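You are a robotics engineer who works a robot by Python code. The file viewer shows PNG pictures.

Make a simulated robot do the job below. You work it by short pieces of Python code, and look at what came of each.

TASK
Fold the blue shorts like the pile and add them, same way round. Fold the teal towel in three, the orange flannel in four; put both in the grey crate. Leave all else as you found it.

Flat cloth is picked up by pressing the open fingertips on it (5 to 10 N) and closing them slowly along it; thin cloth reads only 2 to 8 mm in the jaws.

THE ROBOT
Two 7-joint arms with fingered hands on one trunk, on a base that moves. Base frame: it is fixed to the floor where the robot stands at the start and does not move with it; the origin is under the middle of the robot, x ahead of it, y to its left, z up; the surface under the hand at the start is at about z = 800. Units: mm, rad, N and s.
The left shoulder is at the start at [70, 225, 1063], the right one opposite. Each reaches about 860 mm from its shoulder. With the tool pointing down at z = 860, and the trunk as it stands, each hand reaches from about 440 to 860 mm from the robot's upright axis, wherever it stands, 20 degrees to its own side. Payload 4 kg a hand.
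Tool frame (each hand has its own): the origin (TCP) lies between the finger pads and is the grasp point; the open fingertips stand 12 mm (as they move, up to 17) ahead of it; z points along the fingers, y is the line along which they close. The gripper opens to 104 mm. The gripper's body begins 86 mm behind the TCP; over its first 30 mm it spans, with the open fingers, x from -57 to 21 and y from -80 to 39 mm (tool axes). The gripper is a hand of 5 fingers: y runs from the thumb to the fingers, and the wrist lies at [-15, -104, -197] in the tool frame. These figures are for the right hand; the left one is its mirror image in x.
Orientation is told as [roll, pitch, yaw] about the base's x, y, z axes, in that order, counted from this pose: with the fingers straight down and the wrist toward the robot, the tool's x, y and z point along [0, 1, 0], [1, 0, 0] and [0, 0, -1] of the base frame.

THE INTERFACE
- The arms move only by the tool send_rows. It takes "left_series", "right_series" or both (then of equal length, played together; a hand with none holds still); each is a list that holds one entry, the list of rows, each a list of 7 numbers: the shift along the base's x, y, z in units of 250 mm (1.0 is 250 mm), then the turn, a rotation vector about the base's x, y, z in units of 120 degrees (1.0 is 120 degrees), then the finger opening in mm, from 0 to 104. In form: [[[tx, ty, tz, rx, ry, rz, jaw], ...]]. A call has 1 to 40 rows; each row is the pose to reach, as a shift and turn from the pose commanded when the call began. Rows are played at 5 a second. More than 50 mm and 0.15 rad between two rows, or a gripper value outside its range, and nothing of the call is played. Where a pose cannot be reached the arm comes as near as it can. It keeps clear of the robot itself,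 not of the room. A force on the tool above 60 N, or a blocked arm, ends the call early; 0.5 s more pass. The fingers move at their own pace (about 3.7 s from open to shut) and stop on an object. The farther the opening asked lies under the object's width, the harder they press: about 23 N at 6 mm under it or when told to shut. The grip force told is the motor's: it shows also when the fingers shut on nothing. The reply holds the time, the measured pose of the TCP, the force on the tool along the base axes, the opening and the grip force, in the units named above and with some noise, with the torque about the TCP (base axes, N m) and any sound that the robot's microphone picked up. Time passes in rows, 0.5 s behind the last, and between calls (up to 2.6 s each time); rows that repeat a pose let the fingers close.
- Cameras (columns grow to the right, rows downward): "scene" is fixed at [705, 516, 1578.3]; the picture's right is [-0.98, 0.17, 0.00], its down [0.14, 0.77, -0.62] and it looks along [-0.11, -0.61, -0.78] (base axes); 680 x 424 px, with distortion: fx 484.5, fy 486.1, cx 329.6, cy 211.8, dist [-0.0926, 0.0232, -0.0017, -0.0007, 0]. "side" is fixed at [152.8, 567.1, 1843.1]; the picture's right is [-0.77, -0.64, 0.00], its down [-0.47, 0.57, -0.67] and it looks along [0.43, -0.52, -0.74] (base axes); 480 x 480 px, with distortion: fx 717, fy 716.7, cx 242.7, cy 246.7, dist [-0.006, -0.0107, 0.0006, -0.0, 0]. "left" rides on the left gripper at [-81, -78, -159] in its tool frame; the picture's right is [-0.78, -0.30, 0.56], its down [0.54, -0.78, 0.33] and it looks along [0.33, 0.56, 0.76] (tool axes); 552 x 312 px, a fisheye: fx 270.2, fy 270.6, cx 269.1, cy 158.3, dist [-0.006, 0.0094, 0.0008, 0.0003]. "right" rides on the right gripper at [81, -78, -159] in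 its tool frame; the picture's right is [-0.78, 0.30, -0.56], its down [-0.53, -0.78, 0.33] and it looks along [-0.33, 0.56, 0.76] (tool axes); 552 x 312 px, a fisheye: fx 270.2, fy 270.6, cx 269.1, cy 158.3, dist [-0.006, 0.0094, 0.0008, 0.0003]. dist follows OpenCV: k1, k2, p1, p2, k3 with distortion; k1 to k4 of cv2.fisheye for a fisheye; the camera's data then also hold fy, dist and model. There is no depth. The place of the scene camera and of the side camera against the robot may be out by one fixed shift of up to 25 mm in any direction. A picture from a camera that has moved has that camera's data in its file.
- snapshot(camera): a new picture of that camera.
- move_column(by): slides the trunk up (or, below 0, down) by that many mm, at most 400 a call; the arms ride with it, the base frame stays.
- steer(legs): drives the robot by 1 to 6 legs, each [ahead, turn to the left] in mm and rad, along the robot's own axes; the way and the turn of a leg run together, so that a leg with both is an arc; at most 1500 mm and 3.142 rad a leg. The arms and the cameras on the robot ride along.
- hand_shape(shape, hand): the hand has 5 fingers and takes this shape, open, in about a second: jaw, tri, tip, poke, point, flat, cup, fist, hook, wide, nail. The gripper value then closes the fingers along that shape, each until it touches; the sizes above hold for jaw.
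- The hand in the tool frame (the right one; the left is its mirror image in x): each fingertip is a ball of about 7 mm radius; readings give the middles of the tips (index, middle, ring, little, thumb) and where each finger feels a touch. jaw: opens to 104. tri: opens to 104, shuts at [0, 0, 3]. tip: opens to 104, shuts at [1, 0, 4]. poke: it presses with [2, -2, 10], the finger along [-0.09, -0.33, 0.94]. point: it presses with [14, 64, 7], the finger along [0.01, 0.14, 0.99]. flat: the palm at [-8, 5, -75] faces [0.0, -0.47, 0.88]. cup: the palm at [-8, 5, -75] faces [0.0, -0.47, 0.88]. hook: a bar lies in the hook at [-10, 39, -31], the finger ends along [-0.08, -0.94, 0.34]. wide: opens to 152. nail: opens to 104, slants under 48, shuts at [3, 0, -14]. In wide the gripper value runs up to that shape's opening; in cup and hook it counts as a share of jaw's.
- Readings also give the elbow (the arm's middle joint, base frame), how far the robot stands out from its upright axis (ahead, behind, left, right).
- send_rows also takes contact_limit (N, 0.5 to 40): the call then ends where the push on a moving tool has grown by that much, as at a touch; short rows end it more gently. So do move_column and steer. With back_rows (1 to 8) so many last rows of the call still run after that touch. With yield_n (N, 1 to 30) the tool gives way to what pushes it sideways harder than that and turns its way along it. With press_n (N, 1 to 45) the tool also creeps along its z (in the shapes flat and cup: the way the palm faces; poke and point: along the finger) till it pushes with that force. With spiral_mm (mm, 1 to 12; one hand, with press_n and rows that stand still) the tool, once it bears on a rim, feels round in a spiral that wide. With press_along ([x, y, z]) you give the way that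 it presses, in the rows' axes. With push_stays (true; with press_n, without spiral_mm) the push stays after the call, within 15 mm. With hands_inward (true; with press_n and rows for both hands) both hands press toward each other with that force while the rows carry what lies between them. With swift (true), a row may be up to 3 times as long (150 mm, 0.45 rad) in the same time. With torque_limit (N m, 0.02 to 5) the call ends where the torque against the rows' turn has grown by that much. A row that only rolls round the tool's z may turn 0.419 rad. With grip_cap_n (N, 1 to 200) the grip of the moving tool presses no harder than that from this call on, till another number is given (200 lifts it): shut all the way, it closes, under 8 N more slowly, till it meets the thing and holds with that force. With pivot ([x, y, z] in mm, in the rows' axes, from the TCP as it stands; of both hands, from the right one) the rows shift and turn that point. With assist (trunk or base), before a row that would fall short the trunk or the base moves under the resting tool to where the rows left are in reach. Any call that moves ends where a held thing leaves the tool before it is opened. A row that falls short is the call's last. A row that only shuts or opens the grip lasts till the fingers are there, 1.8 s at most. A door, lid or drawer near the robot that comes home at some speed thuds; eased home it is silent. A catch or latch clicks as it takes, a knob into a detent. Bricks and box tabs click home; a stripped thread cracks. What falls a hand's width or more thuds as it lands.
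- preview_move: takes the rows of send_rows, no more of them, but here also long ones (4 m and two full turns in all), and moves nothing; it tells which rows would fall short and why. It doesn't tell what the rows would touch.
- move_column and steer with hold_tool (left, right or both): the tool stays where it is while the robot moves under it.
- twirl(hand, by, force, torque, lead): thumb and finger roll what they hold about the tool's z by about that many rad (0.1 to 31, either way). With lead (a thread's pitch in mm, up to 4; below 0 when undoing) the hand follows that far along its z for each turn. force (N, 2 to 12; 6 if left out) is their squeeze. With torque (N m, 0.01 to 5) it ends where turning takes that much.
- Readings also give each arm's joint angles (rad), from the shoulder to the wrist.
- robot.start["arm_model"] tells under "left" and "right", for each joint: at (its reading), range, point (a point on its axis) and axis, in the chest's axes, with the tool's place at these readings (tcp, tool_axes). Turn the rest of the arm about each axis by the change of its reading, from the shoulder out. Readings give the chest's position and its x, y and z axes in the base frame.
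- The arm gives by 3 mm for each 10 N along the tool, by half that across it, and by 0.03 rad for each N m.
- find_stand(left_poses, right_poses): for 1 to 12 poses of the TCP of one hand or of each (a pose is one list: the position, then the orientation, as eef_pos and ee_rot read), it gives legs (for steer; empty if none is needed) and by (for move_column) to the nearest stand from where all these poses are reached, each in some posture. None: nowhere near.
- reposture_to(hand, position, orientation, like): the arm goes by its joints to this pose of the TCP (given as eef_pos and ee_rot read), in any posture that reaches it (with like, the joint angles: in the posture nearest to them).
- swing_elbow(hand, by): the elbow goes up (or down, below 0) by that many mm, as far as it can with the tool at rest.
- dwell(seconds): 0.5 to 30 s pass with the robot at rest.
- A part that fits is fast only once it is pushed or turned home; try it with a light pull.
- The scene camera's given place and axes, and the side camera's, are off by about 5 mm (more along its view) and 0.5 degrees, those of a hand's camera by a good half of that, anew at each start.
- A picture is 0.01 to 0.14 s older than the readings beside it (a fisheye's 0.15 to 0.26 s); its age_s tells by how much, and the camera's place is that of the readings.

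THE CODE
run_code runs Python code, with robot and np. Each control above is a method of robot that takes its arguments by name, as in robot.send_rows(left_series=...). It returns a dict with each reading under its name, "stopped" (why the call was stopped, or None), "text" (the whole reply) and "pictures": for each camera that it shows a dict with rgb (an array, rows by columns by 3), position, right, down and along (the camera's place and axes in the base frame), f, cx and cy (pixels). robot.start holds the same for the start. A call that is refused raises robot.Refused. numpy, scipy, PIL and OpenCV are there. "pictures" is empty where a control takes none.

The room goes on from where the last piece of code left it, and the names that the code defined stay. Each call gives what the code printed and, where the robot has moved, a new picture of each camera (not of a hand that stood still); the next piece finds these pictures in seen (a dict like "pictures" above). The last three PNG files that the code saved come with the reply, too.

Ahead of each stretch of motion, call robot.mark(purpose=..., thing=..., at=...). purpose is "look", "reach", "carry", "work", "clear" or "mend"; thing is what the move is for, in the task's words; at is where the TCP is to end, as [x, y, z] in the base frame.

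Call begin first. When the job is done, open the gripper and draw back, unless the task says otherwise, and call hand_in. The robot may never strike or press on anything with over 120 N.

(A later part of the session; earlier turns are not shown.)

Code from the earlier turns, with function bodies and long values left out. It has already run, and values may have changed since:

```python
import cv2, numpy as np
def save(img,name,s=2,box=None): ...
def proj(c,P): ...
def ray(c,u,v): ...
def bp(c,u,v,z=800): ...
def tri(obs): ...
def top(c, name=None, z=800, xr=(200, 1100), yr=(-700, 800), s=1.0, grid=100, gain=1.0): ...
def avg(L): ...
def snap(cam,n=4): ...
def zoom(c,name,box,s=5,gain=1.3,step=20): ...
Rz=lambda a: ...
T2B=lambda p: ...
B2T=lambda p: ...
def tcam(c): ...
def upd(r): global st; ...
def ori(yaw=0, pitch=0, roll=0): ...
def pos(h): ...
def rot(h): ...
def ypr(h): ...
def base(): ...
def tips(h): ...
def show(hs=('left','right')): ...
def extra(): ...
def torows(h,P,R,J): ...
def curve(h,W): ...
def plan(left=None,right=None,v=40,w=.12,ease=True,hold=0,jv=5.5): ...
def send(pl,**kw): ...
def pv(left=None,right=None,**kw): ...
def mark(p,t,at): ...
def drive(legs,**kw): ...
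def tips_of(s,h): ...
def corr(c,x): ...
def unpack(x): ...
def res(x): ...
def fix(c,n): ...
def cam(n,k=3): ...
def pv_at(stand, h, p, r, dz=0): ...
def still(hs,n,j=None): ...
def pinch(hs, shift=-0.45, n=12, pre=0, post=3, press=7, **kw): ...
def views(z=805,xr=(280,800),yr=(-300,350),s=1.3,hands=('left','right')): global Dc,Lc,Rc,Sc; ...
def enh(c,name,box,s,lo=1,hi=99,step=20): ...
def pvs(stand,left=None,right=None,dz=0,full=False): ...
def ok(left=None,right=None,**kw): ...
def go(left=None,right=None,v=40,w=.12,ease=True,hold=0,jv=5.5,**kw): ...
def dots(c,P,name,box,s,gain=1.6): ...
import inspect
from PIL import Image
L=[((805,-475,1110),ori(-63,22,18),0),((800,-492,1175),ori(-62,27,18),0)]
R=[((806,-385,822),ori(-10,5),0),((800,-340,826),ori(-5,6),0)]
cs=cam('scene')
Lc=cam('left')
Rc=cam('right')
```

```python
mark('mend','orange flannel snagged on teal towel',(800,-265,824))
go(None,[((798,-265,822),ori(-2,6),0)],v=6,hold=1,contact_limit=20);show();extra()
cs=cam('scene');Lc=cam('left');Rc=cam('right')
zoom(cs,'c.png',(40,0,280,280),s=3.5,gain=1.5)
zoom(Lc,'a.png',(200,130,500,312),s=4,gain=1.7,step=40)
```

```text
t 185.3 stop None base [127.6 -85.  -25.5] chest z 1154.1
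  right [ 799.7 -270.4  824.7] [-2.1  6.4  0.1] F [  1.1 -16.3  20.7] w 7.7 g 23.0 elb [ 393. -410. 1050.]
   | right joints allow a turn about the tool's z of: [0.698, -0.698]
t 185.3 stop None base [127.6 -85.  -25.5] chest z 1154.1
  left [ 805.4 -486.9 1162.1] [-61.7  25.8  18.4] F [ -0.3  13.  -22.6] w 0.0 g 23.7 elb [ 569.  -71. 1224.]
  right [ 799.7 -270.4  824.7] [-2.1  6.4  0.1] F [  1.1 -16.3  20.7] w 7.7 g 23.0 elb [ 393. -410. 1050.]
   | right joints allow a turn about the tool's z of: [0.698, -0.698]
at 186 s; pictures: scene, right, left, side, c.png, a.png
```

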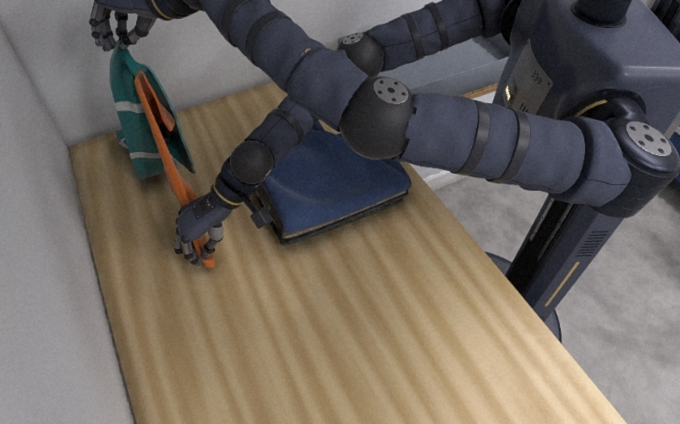

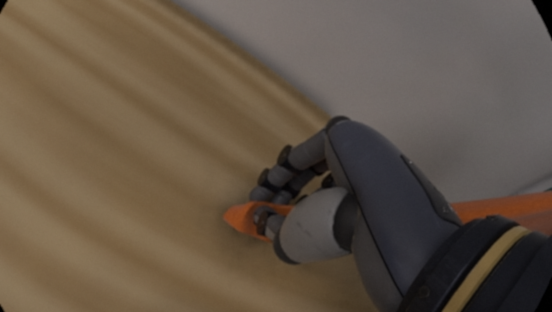

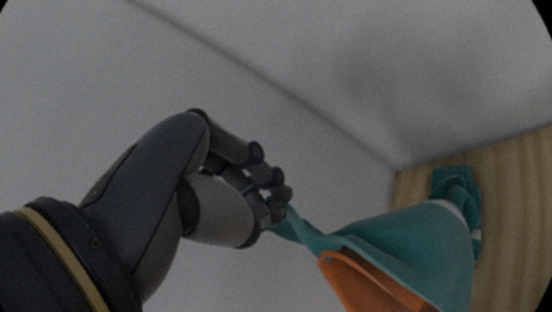

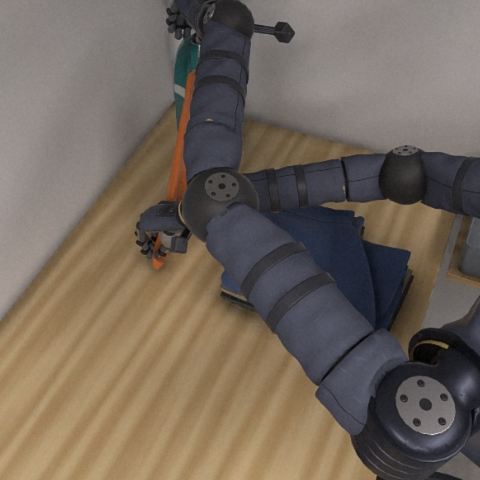

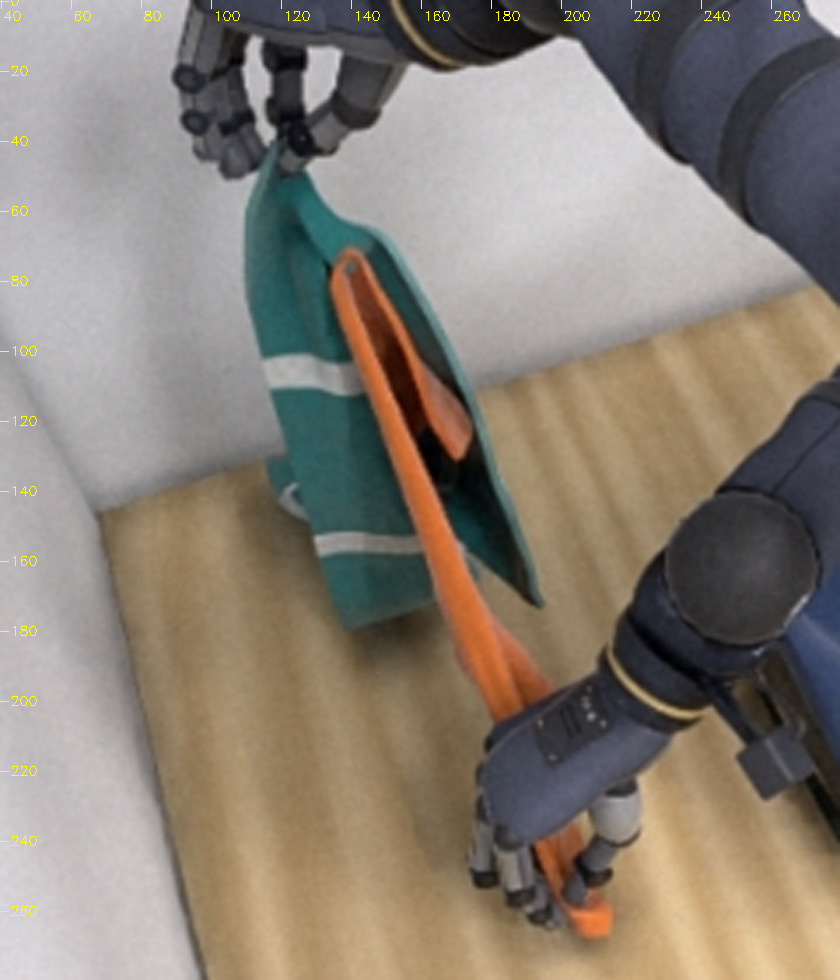

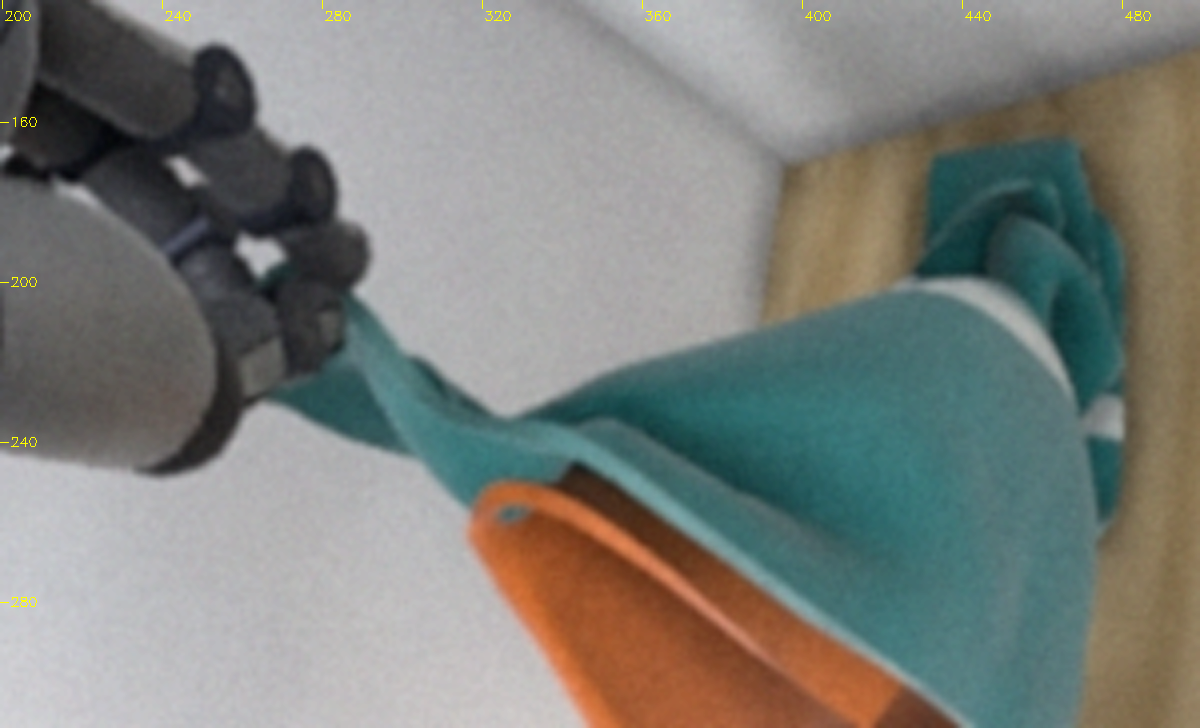

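```python
mark('mend','orange flannel snagged on teal towel',(798,-205,822))
go(None,[((798,-200,820),ori(0,7),0)],v=6,hold=1,contact_limit=20);show();extra()
cs=cam('scene');Lc=cam('left');Rc=cam('right')
zoom(cs,'c.png',(40,0,300,320),s=3,gain=1.5)
zoom(Lc,'a.png',(200,130,500,312),s=4,gain=1.7,step=40)
```

```text
t 189.1 stop None base [127.6 -85.  -25.5] chest z 1154.1
  right [ 794.5 -191.7  811.8] [0.4 6.5 0.6] F [ 0.3 -2.7  5.9] w 6.8 g 23.4 elb [ 401. -360. 1042.]
   | right joints allow a turn about the tool's z of: [0.349, -0.524]
t 189.1 stop None base [127.6 -85.  -25.5] chest z 1154.1
  left [ 800.3 -492.1 1174.5] [-62.1  26.9  18.1] F [ 0.4  0.1 -0.8] w 0.7 g 3.1 elb [ 567.  -72. 1228.]
  right [ 794.5 -191.7  811.8] [0.4 6.5 0.6] F [ 0.3 -2.7  5.9] w 6.8 g 23.4 elb [ 401. -360. 1042.]
   | right joints allow a turn about the tool's z of: [0.349, -0.524]
at 189 s; pictures: scene, right, left, side, c.png, a.png
```

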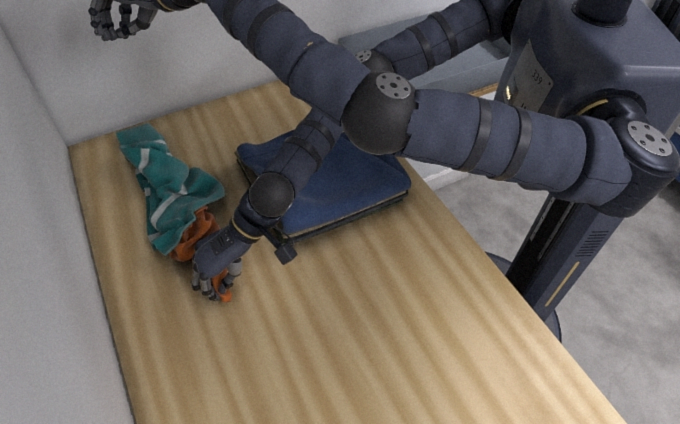

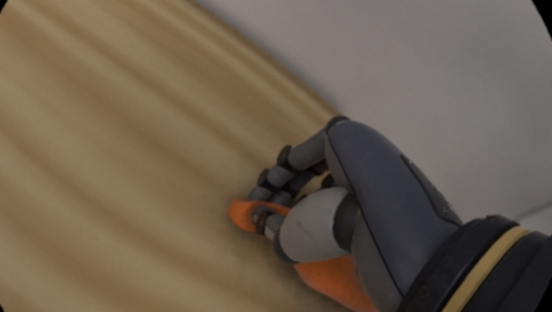

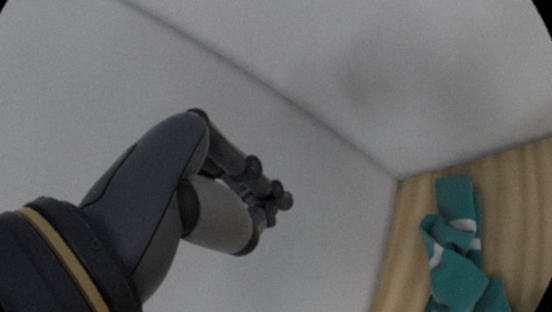

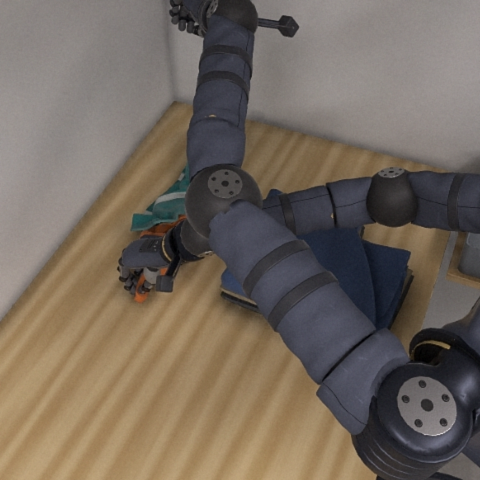

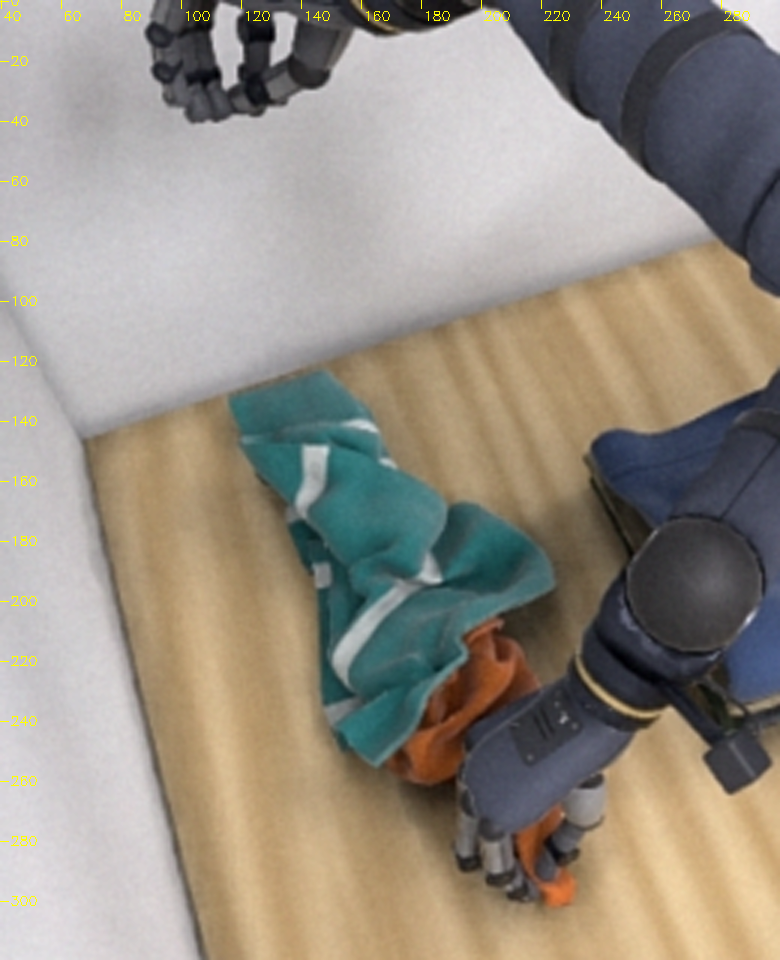

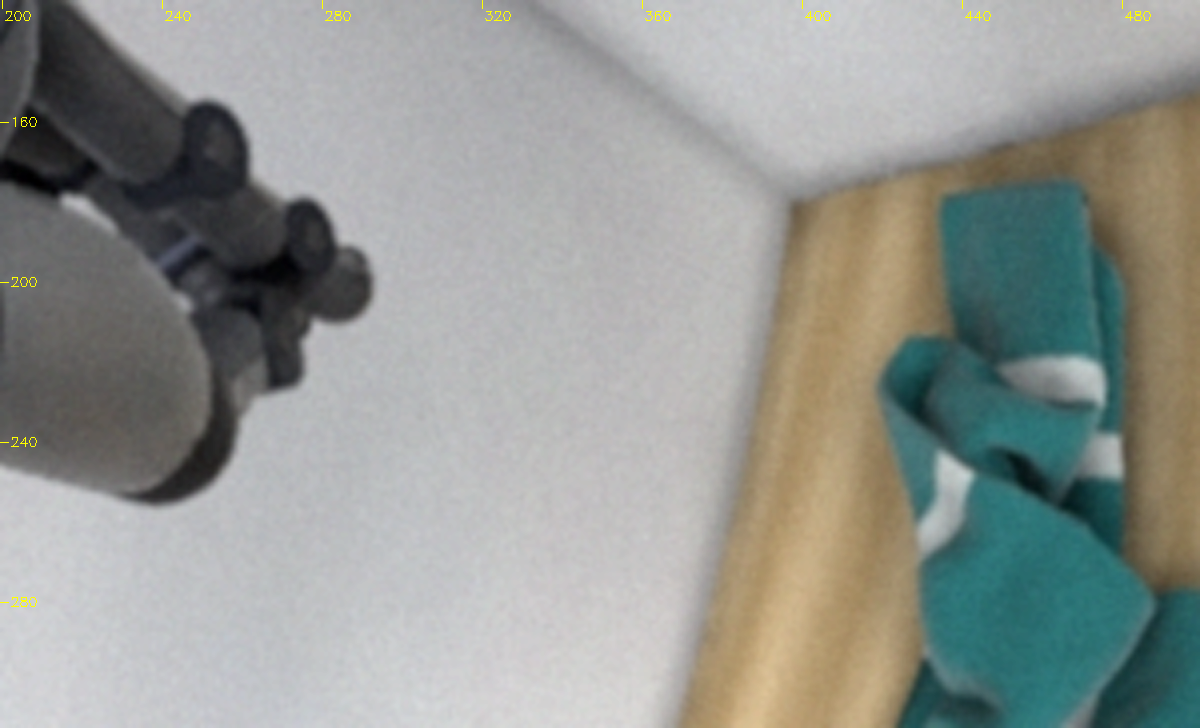

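```python
L=[((750,-230,1195),ori(-45,25,10),25),((660,80,1150),ori(-25,20,5),50),((600,220,1060),ori(-20,15,0),60)]
R=[((795,-188,835),ori(0,8),0),((795,-150,900),ori(0,12),0),((785,-60,1030),ori(5,22),0)]
mark('mend','orange flannel',(785,-60,1030))
go(L,R,v=42);show();extra()
cs=cam('scene');cd=cam('side')
zoom(cs,'c.png',(60,60,400,424),s=2.7,gain=1.4)
zoom(cd,'a.png',(0,80,300,400),s=3,gain=1.4)
```

```text
t 194.5 stop None base [127.5 -85.  -25.5] chest z 1153.9
  left [ 598.4  221.3 1062. ] [-20.   15.2   0.3] F [ 0.2  0.4 -1.1] w 60.3 g 0.0 elb [ 221.  396. 1058.]
  right [ 784.6  -59.3 1027.8] [ 4.9 21.9  0.2] F [ 2.  -1.4 -2.3] w 6.4 g 23.0 elb [ 423. -332. 1155.]
   | left joints allow a turn about the tool's z of: [2.269, -0.349]
   | right joints allow a turn about the tool's z of: [0.0, -1.047]
t 194.5 stop None base [127.5 -85.  -25.5] chest z 1153.9
  left [ 598.4  221.3 1062. ] [-20.   15.2   0.3] F [ 0.2  0.4 -1.1] w 60.3 g 0.0 elb [ 221.  396. 1058.]
  right [ 784.6  -59.3 1027.8] [ 4.9 21.9  0.2] F [ 2.  -1.4 -2.3] w 6.4 g 23.0 elb [ 423. -332. 1155.]
   | left joints allow a turn about the tool's z of: [2.269, -0.349]
   | right joints allow a turn about the tool's z of: [0.0, -1.047]
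at 195 s; pictures: scene, right, left, side, c.png, a.png
```

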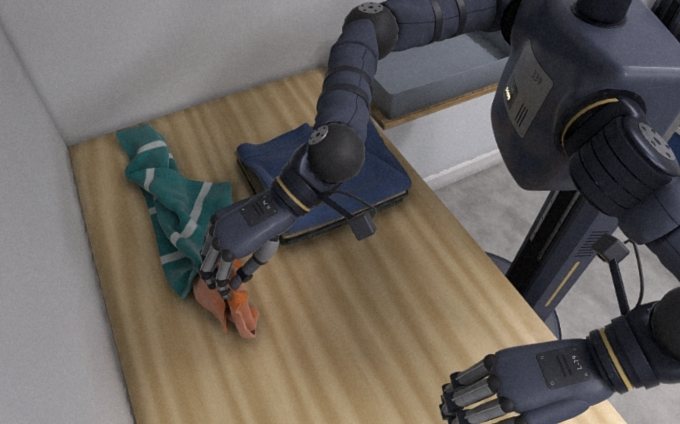

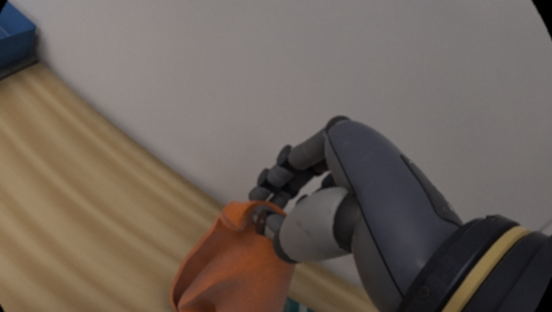

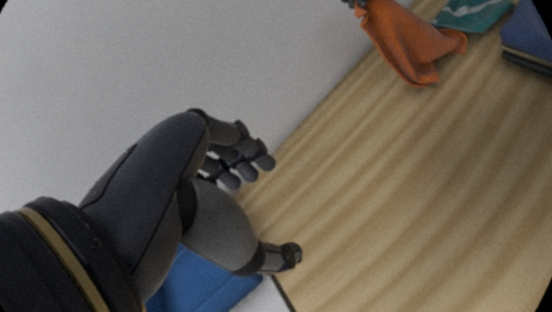

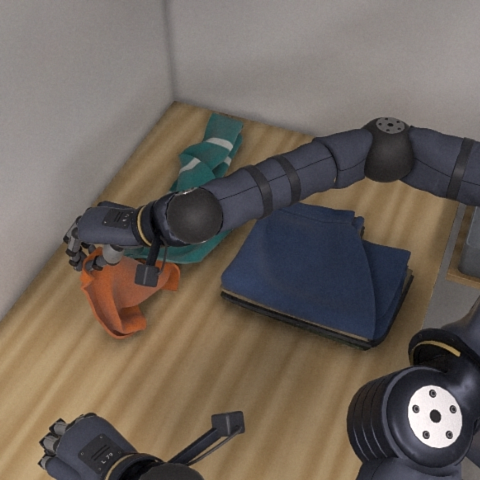

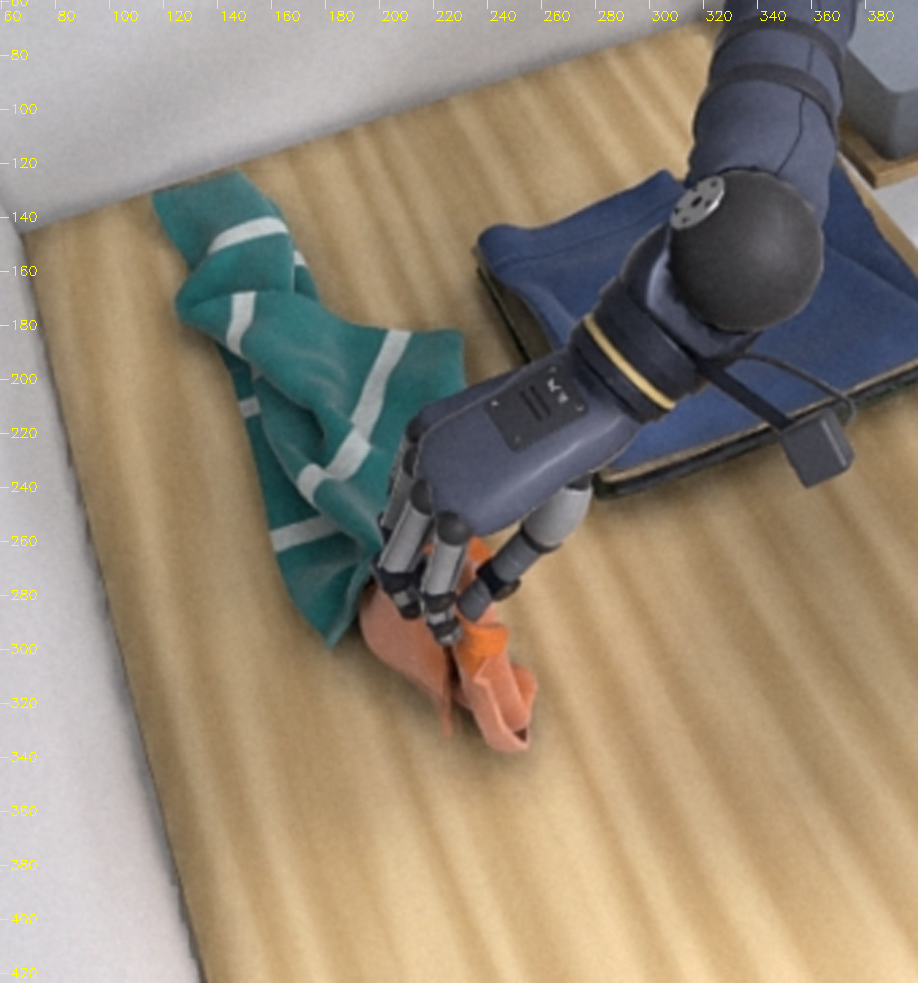

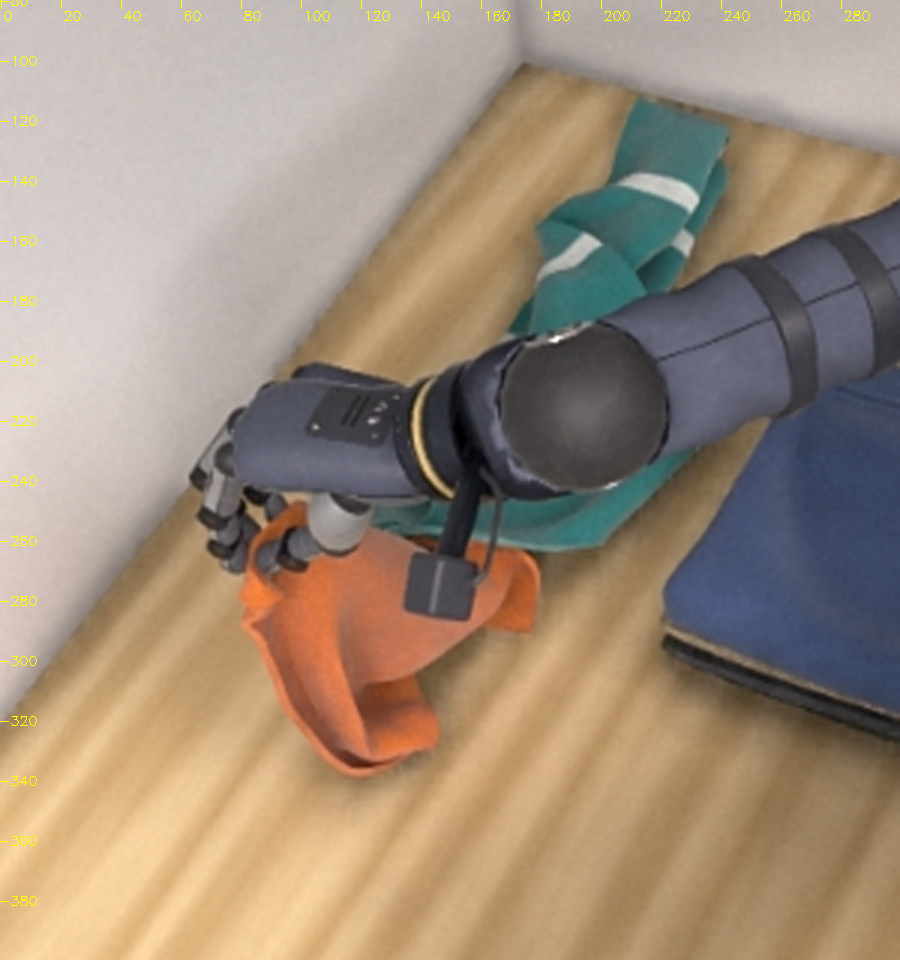

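```python
Lc=cam('left',5);Rc=cam('right',5)
zoom(Lc,'a.png',(320,0,552,130),s=5.5,gain=1.6,step=20)
zoom(Rc,'b.png',(120,150,380,312),s=4.5,gain=1.6,step=20)
cd=cam('side',6);cs=cam('scene',6)
a=zoom(cd,None,(60,220,200,360),s=6,gain=1.4);b=zoom(cs,None,(170,230,280,370),s=6,gain=1.4)
Image.fromarray(np.hstack([a,b])).save('c.png')
```

```text
at 195 s; pictures: a.png, b.png, c.png
```

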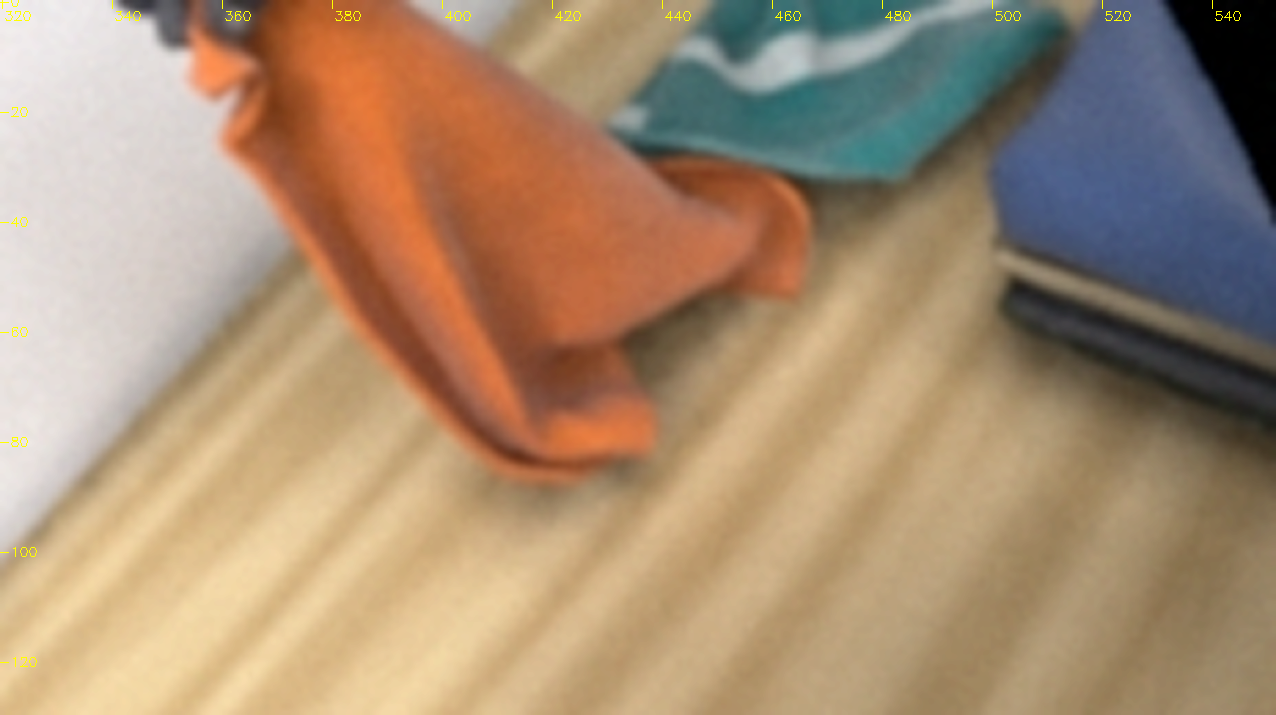

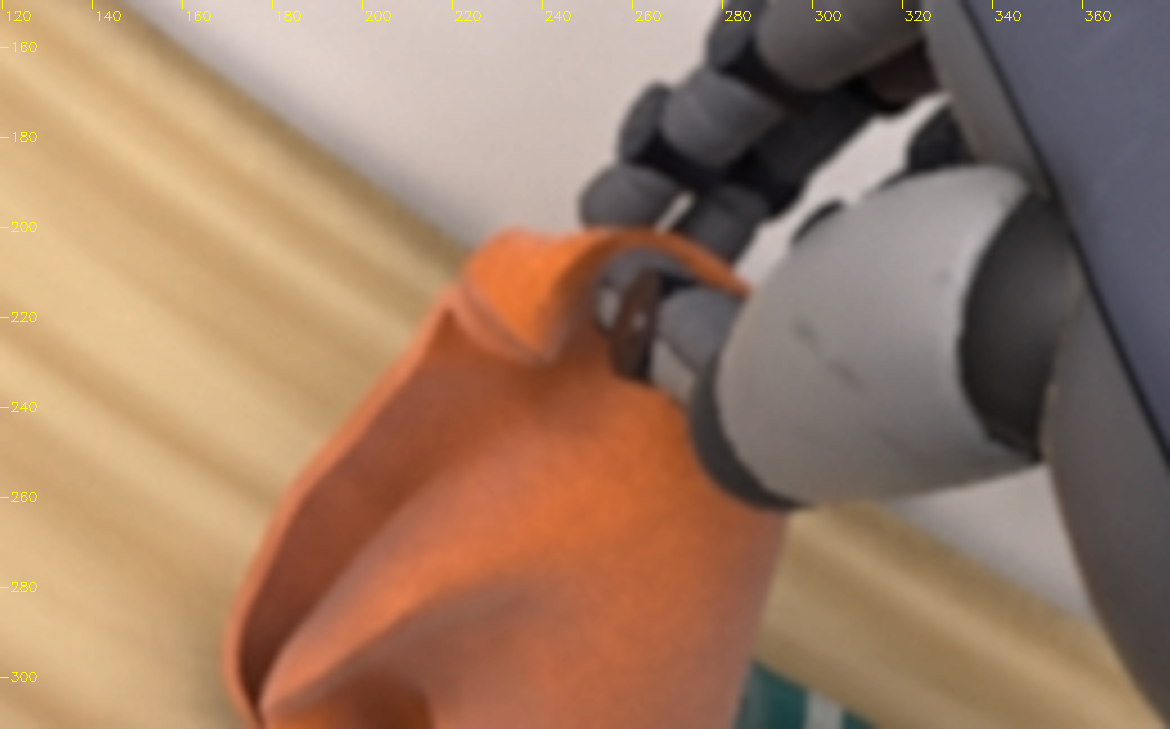

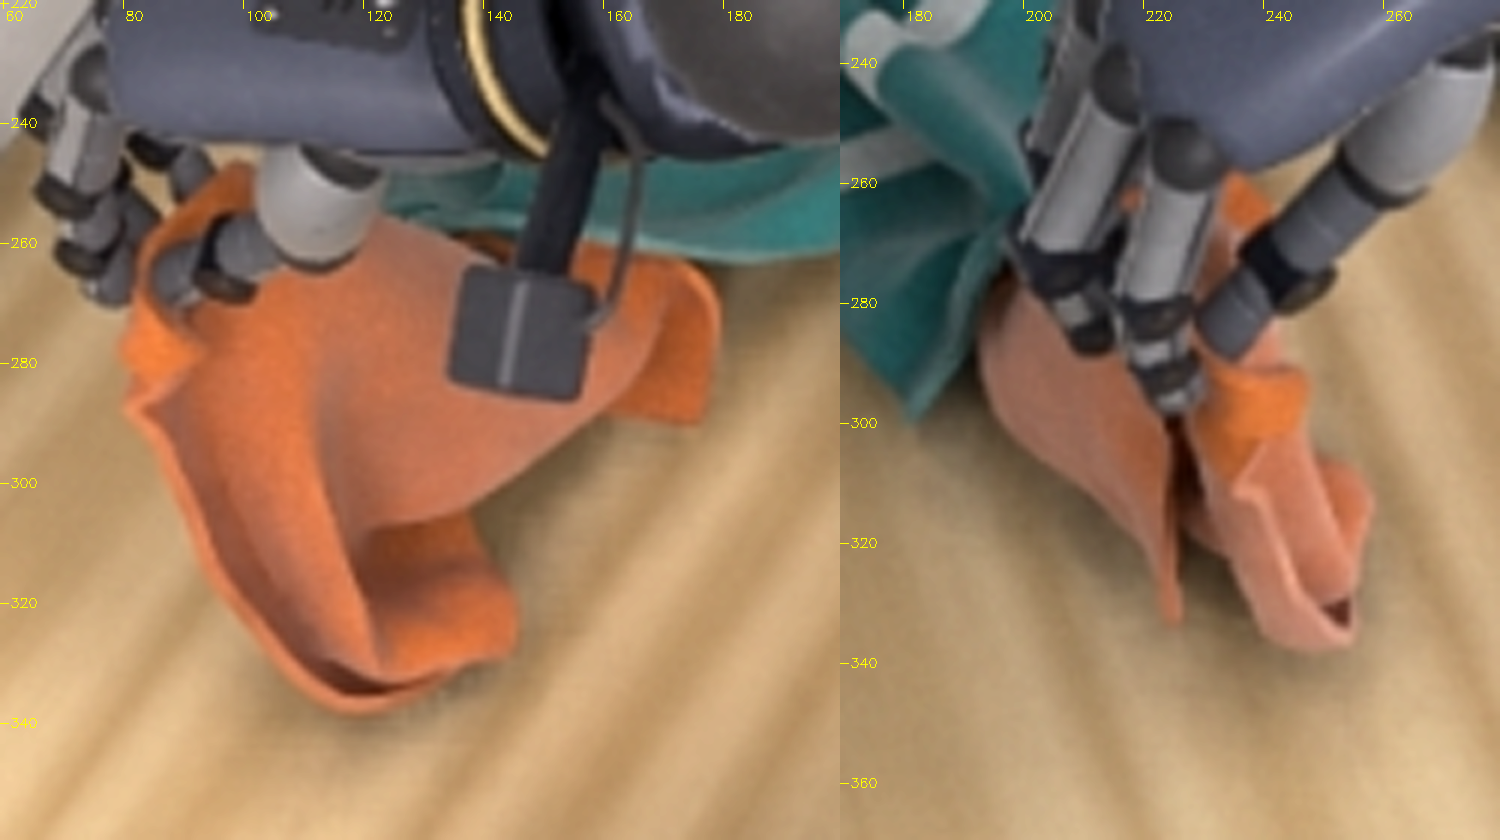

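```python
a=top(cs,None,z=810,xr=(560,1000),yr=(-760,0),s=1.6,grid=50,gain=1.5);b=top(cd,None,z=810,xr=(560,1000),yr=(-760,0),s=1.6,grid=50,gain=1.5)
Image.fromarray(np.vstack([a,b])).save('a.png')
print('near corner1',tri([(cd,176.5,290),(Lc,465,53.5)]))
print('near flap',tri([(cd,145,328),(Lc,438,81)]),tri([(cd,145,328),(cs,258,313)]))
print('low',tri([(cd,120,338),(Lc,420,87),(cs,252,337)]))
print('kink',tri([(cd,80.5,287),(Lc,360,25),(cs,235,311),(Rc,219,216)]))
print([bp(cs,225,333,z).round(0) for z in (805,830,860,900)])
a=top(cs,None,z=800,xr=(280,1010),yr=(-300,400),s=1.0,grid=50,gain=1.3);b=top(cd,None,z=800,xr=(280,1010),yr=(-300,400),s=1.0,grid=50,gain=1.3)
Image.fromarray(np.hstack([a,b])).save('b.png')
```

```text
near corner1 (array([ 736.64110753, -221.48110007,  802.41318307]), [1.4859694202352924, 1.4859694202354676])
near flap (array([ 746.16539902, -117.69082579,  811.23752167]), [1.400247065389516, 1.4002470653893428]) (array([ 748.40708598, -122.95665768,  804.76298083]), [0.03334313476666067, 0.03334313476668765])
low (array([775.22592211, -84.97355329, 809.8091736 ]), [1.2661598486554455, 2.9257109961323904, 2.2073165094170695])
kink (array([792.26854645, -40.3564659 , 994.19944808]), [0.54689556272619, 1.8749570576429038, 0.44031160889183923, 2.2874810332922655])
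[array([ 815., -113.,  805.]), array([ 815., -100.,  830.]), array([815., -85., 860.]), array([815., -64., 900.])]
at 195 s; pictures: a.png, b.png
```

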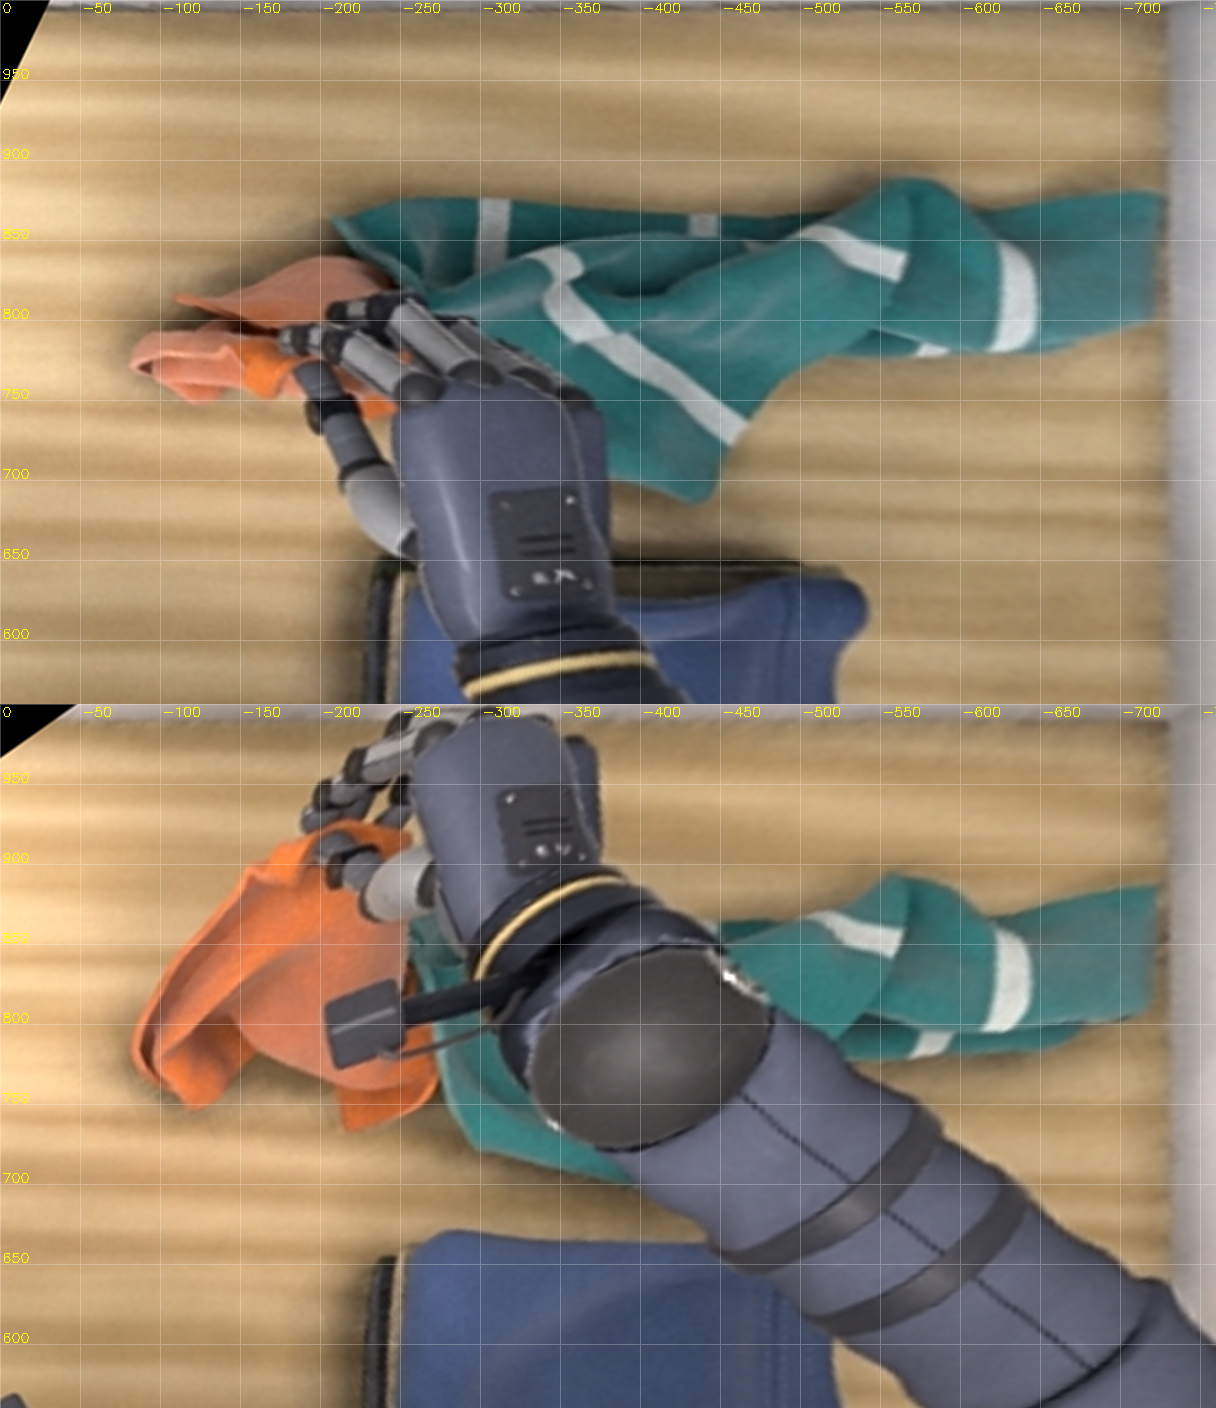

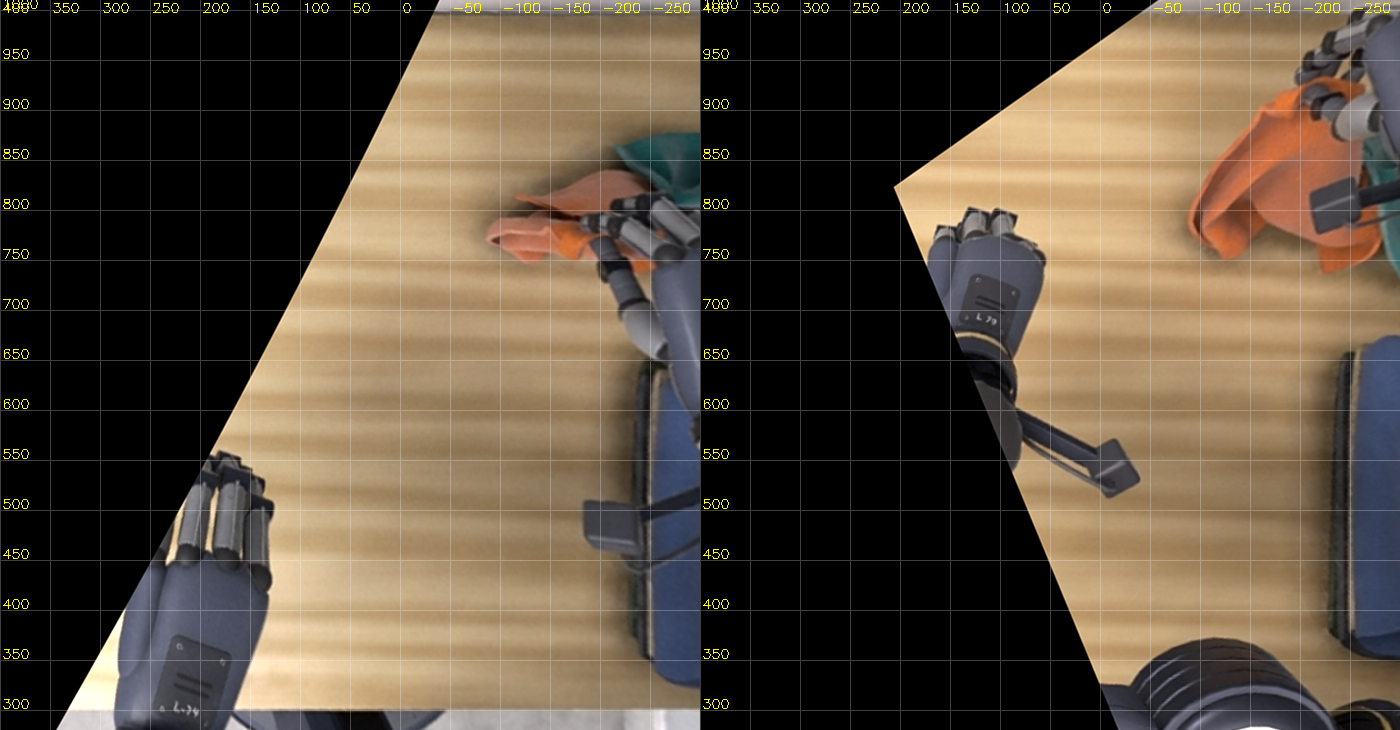

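```python
mark('mend','orange flannel',(740,-20,1190))
go(None,[((740,-20,1190),ori(5,40),0)],v=35);show();extra()
cs=cam('scene');cd=cam('side');Lc=cam('left')
zoom(cs,'c.png',(60,60,400,424),s=2.7,gain=1.4)
zoom(cd,'a.png',(0,80,300,400),s=3,gain=1.4)
zoom(Lc,'b.png',(280,0,552,150),s=4.5,gain=1.6,step=20)
```

```text
t 196.8 stop None base [127.6 -85.  -25.5] chest z 1153.7
  right [ 740.   -20.4 1189.4] [ 5.1 40.  -0.5] F [ 4.2 -2.6 -2.4] w 6.2 g 22.5 elb [ 406. -334. 1259.]
   | right joints allow a turn about the tool's z of: [0.0, -0.873]
t 196.8 stop None base [127.6 -85.  -25.5] chest z 1153.7
  left [ 598.3  221.4 1061.8] [-20.   15.1   0.3] F [ 0.9 -0.8 -1.2] w 60.3 g 0.1 elb [ 223.  396. 1058.]
  right [ 740.   -20.4 1189.4] [ 5.1 40.  -0.5] F [ 4.2 -2.6 -2.4] w 6.2 g 22.5 elb [ 406. -334. 1259.]
   | right joints allow a turn about the tool's z of: [0.0, -0.873]
at 199 s; pictures: scene, right, side, c.png, a.png, b.png
```

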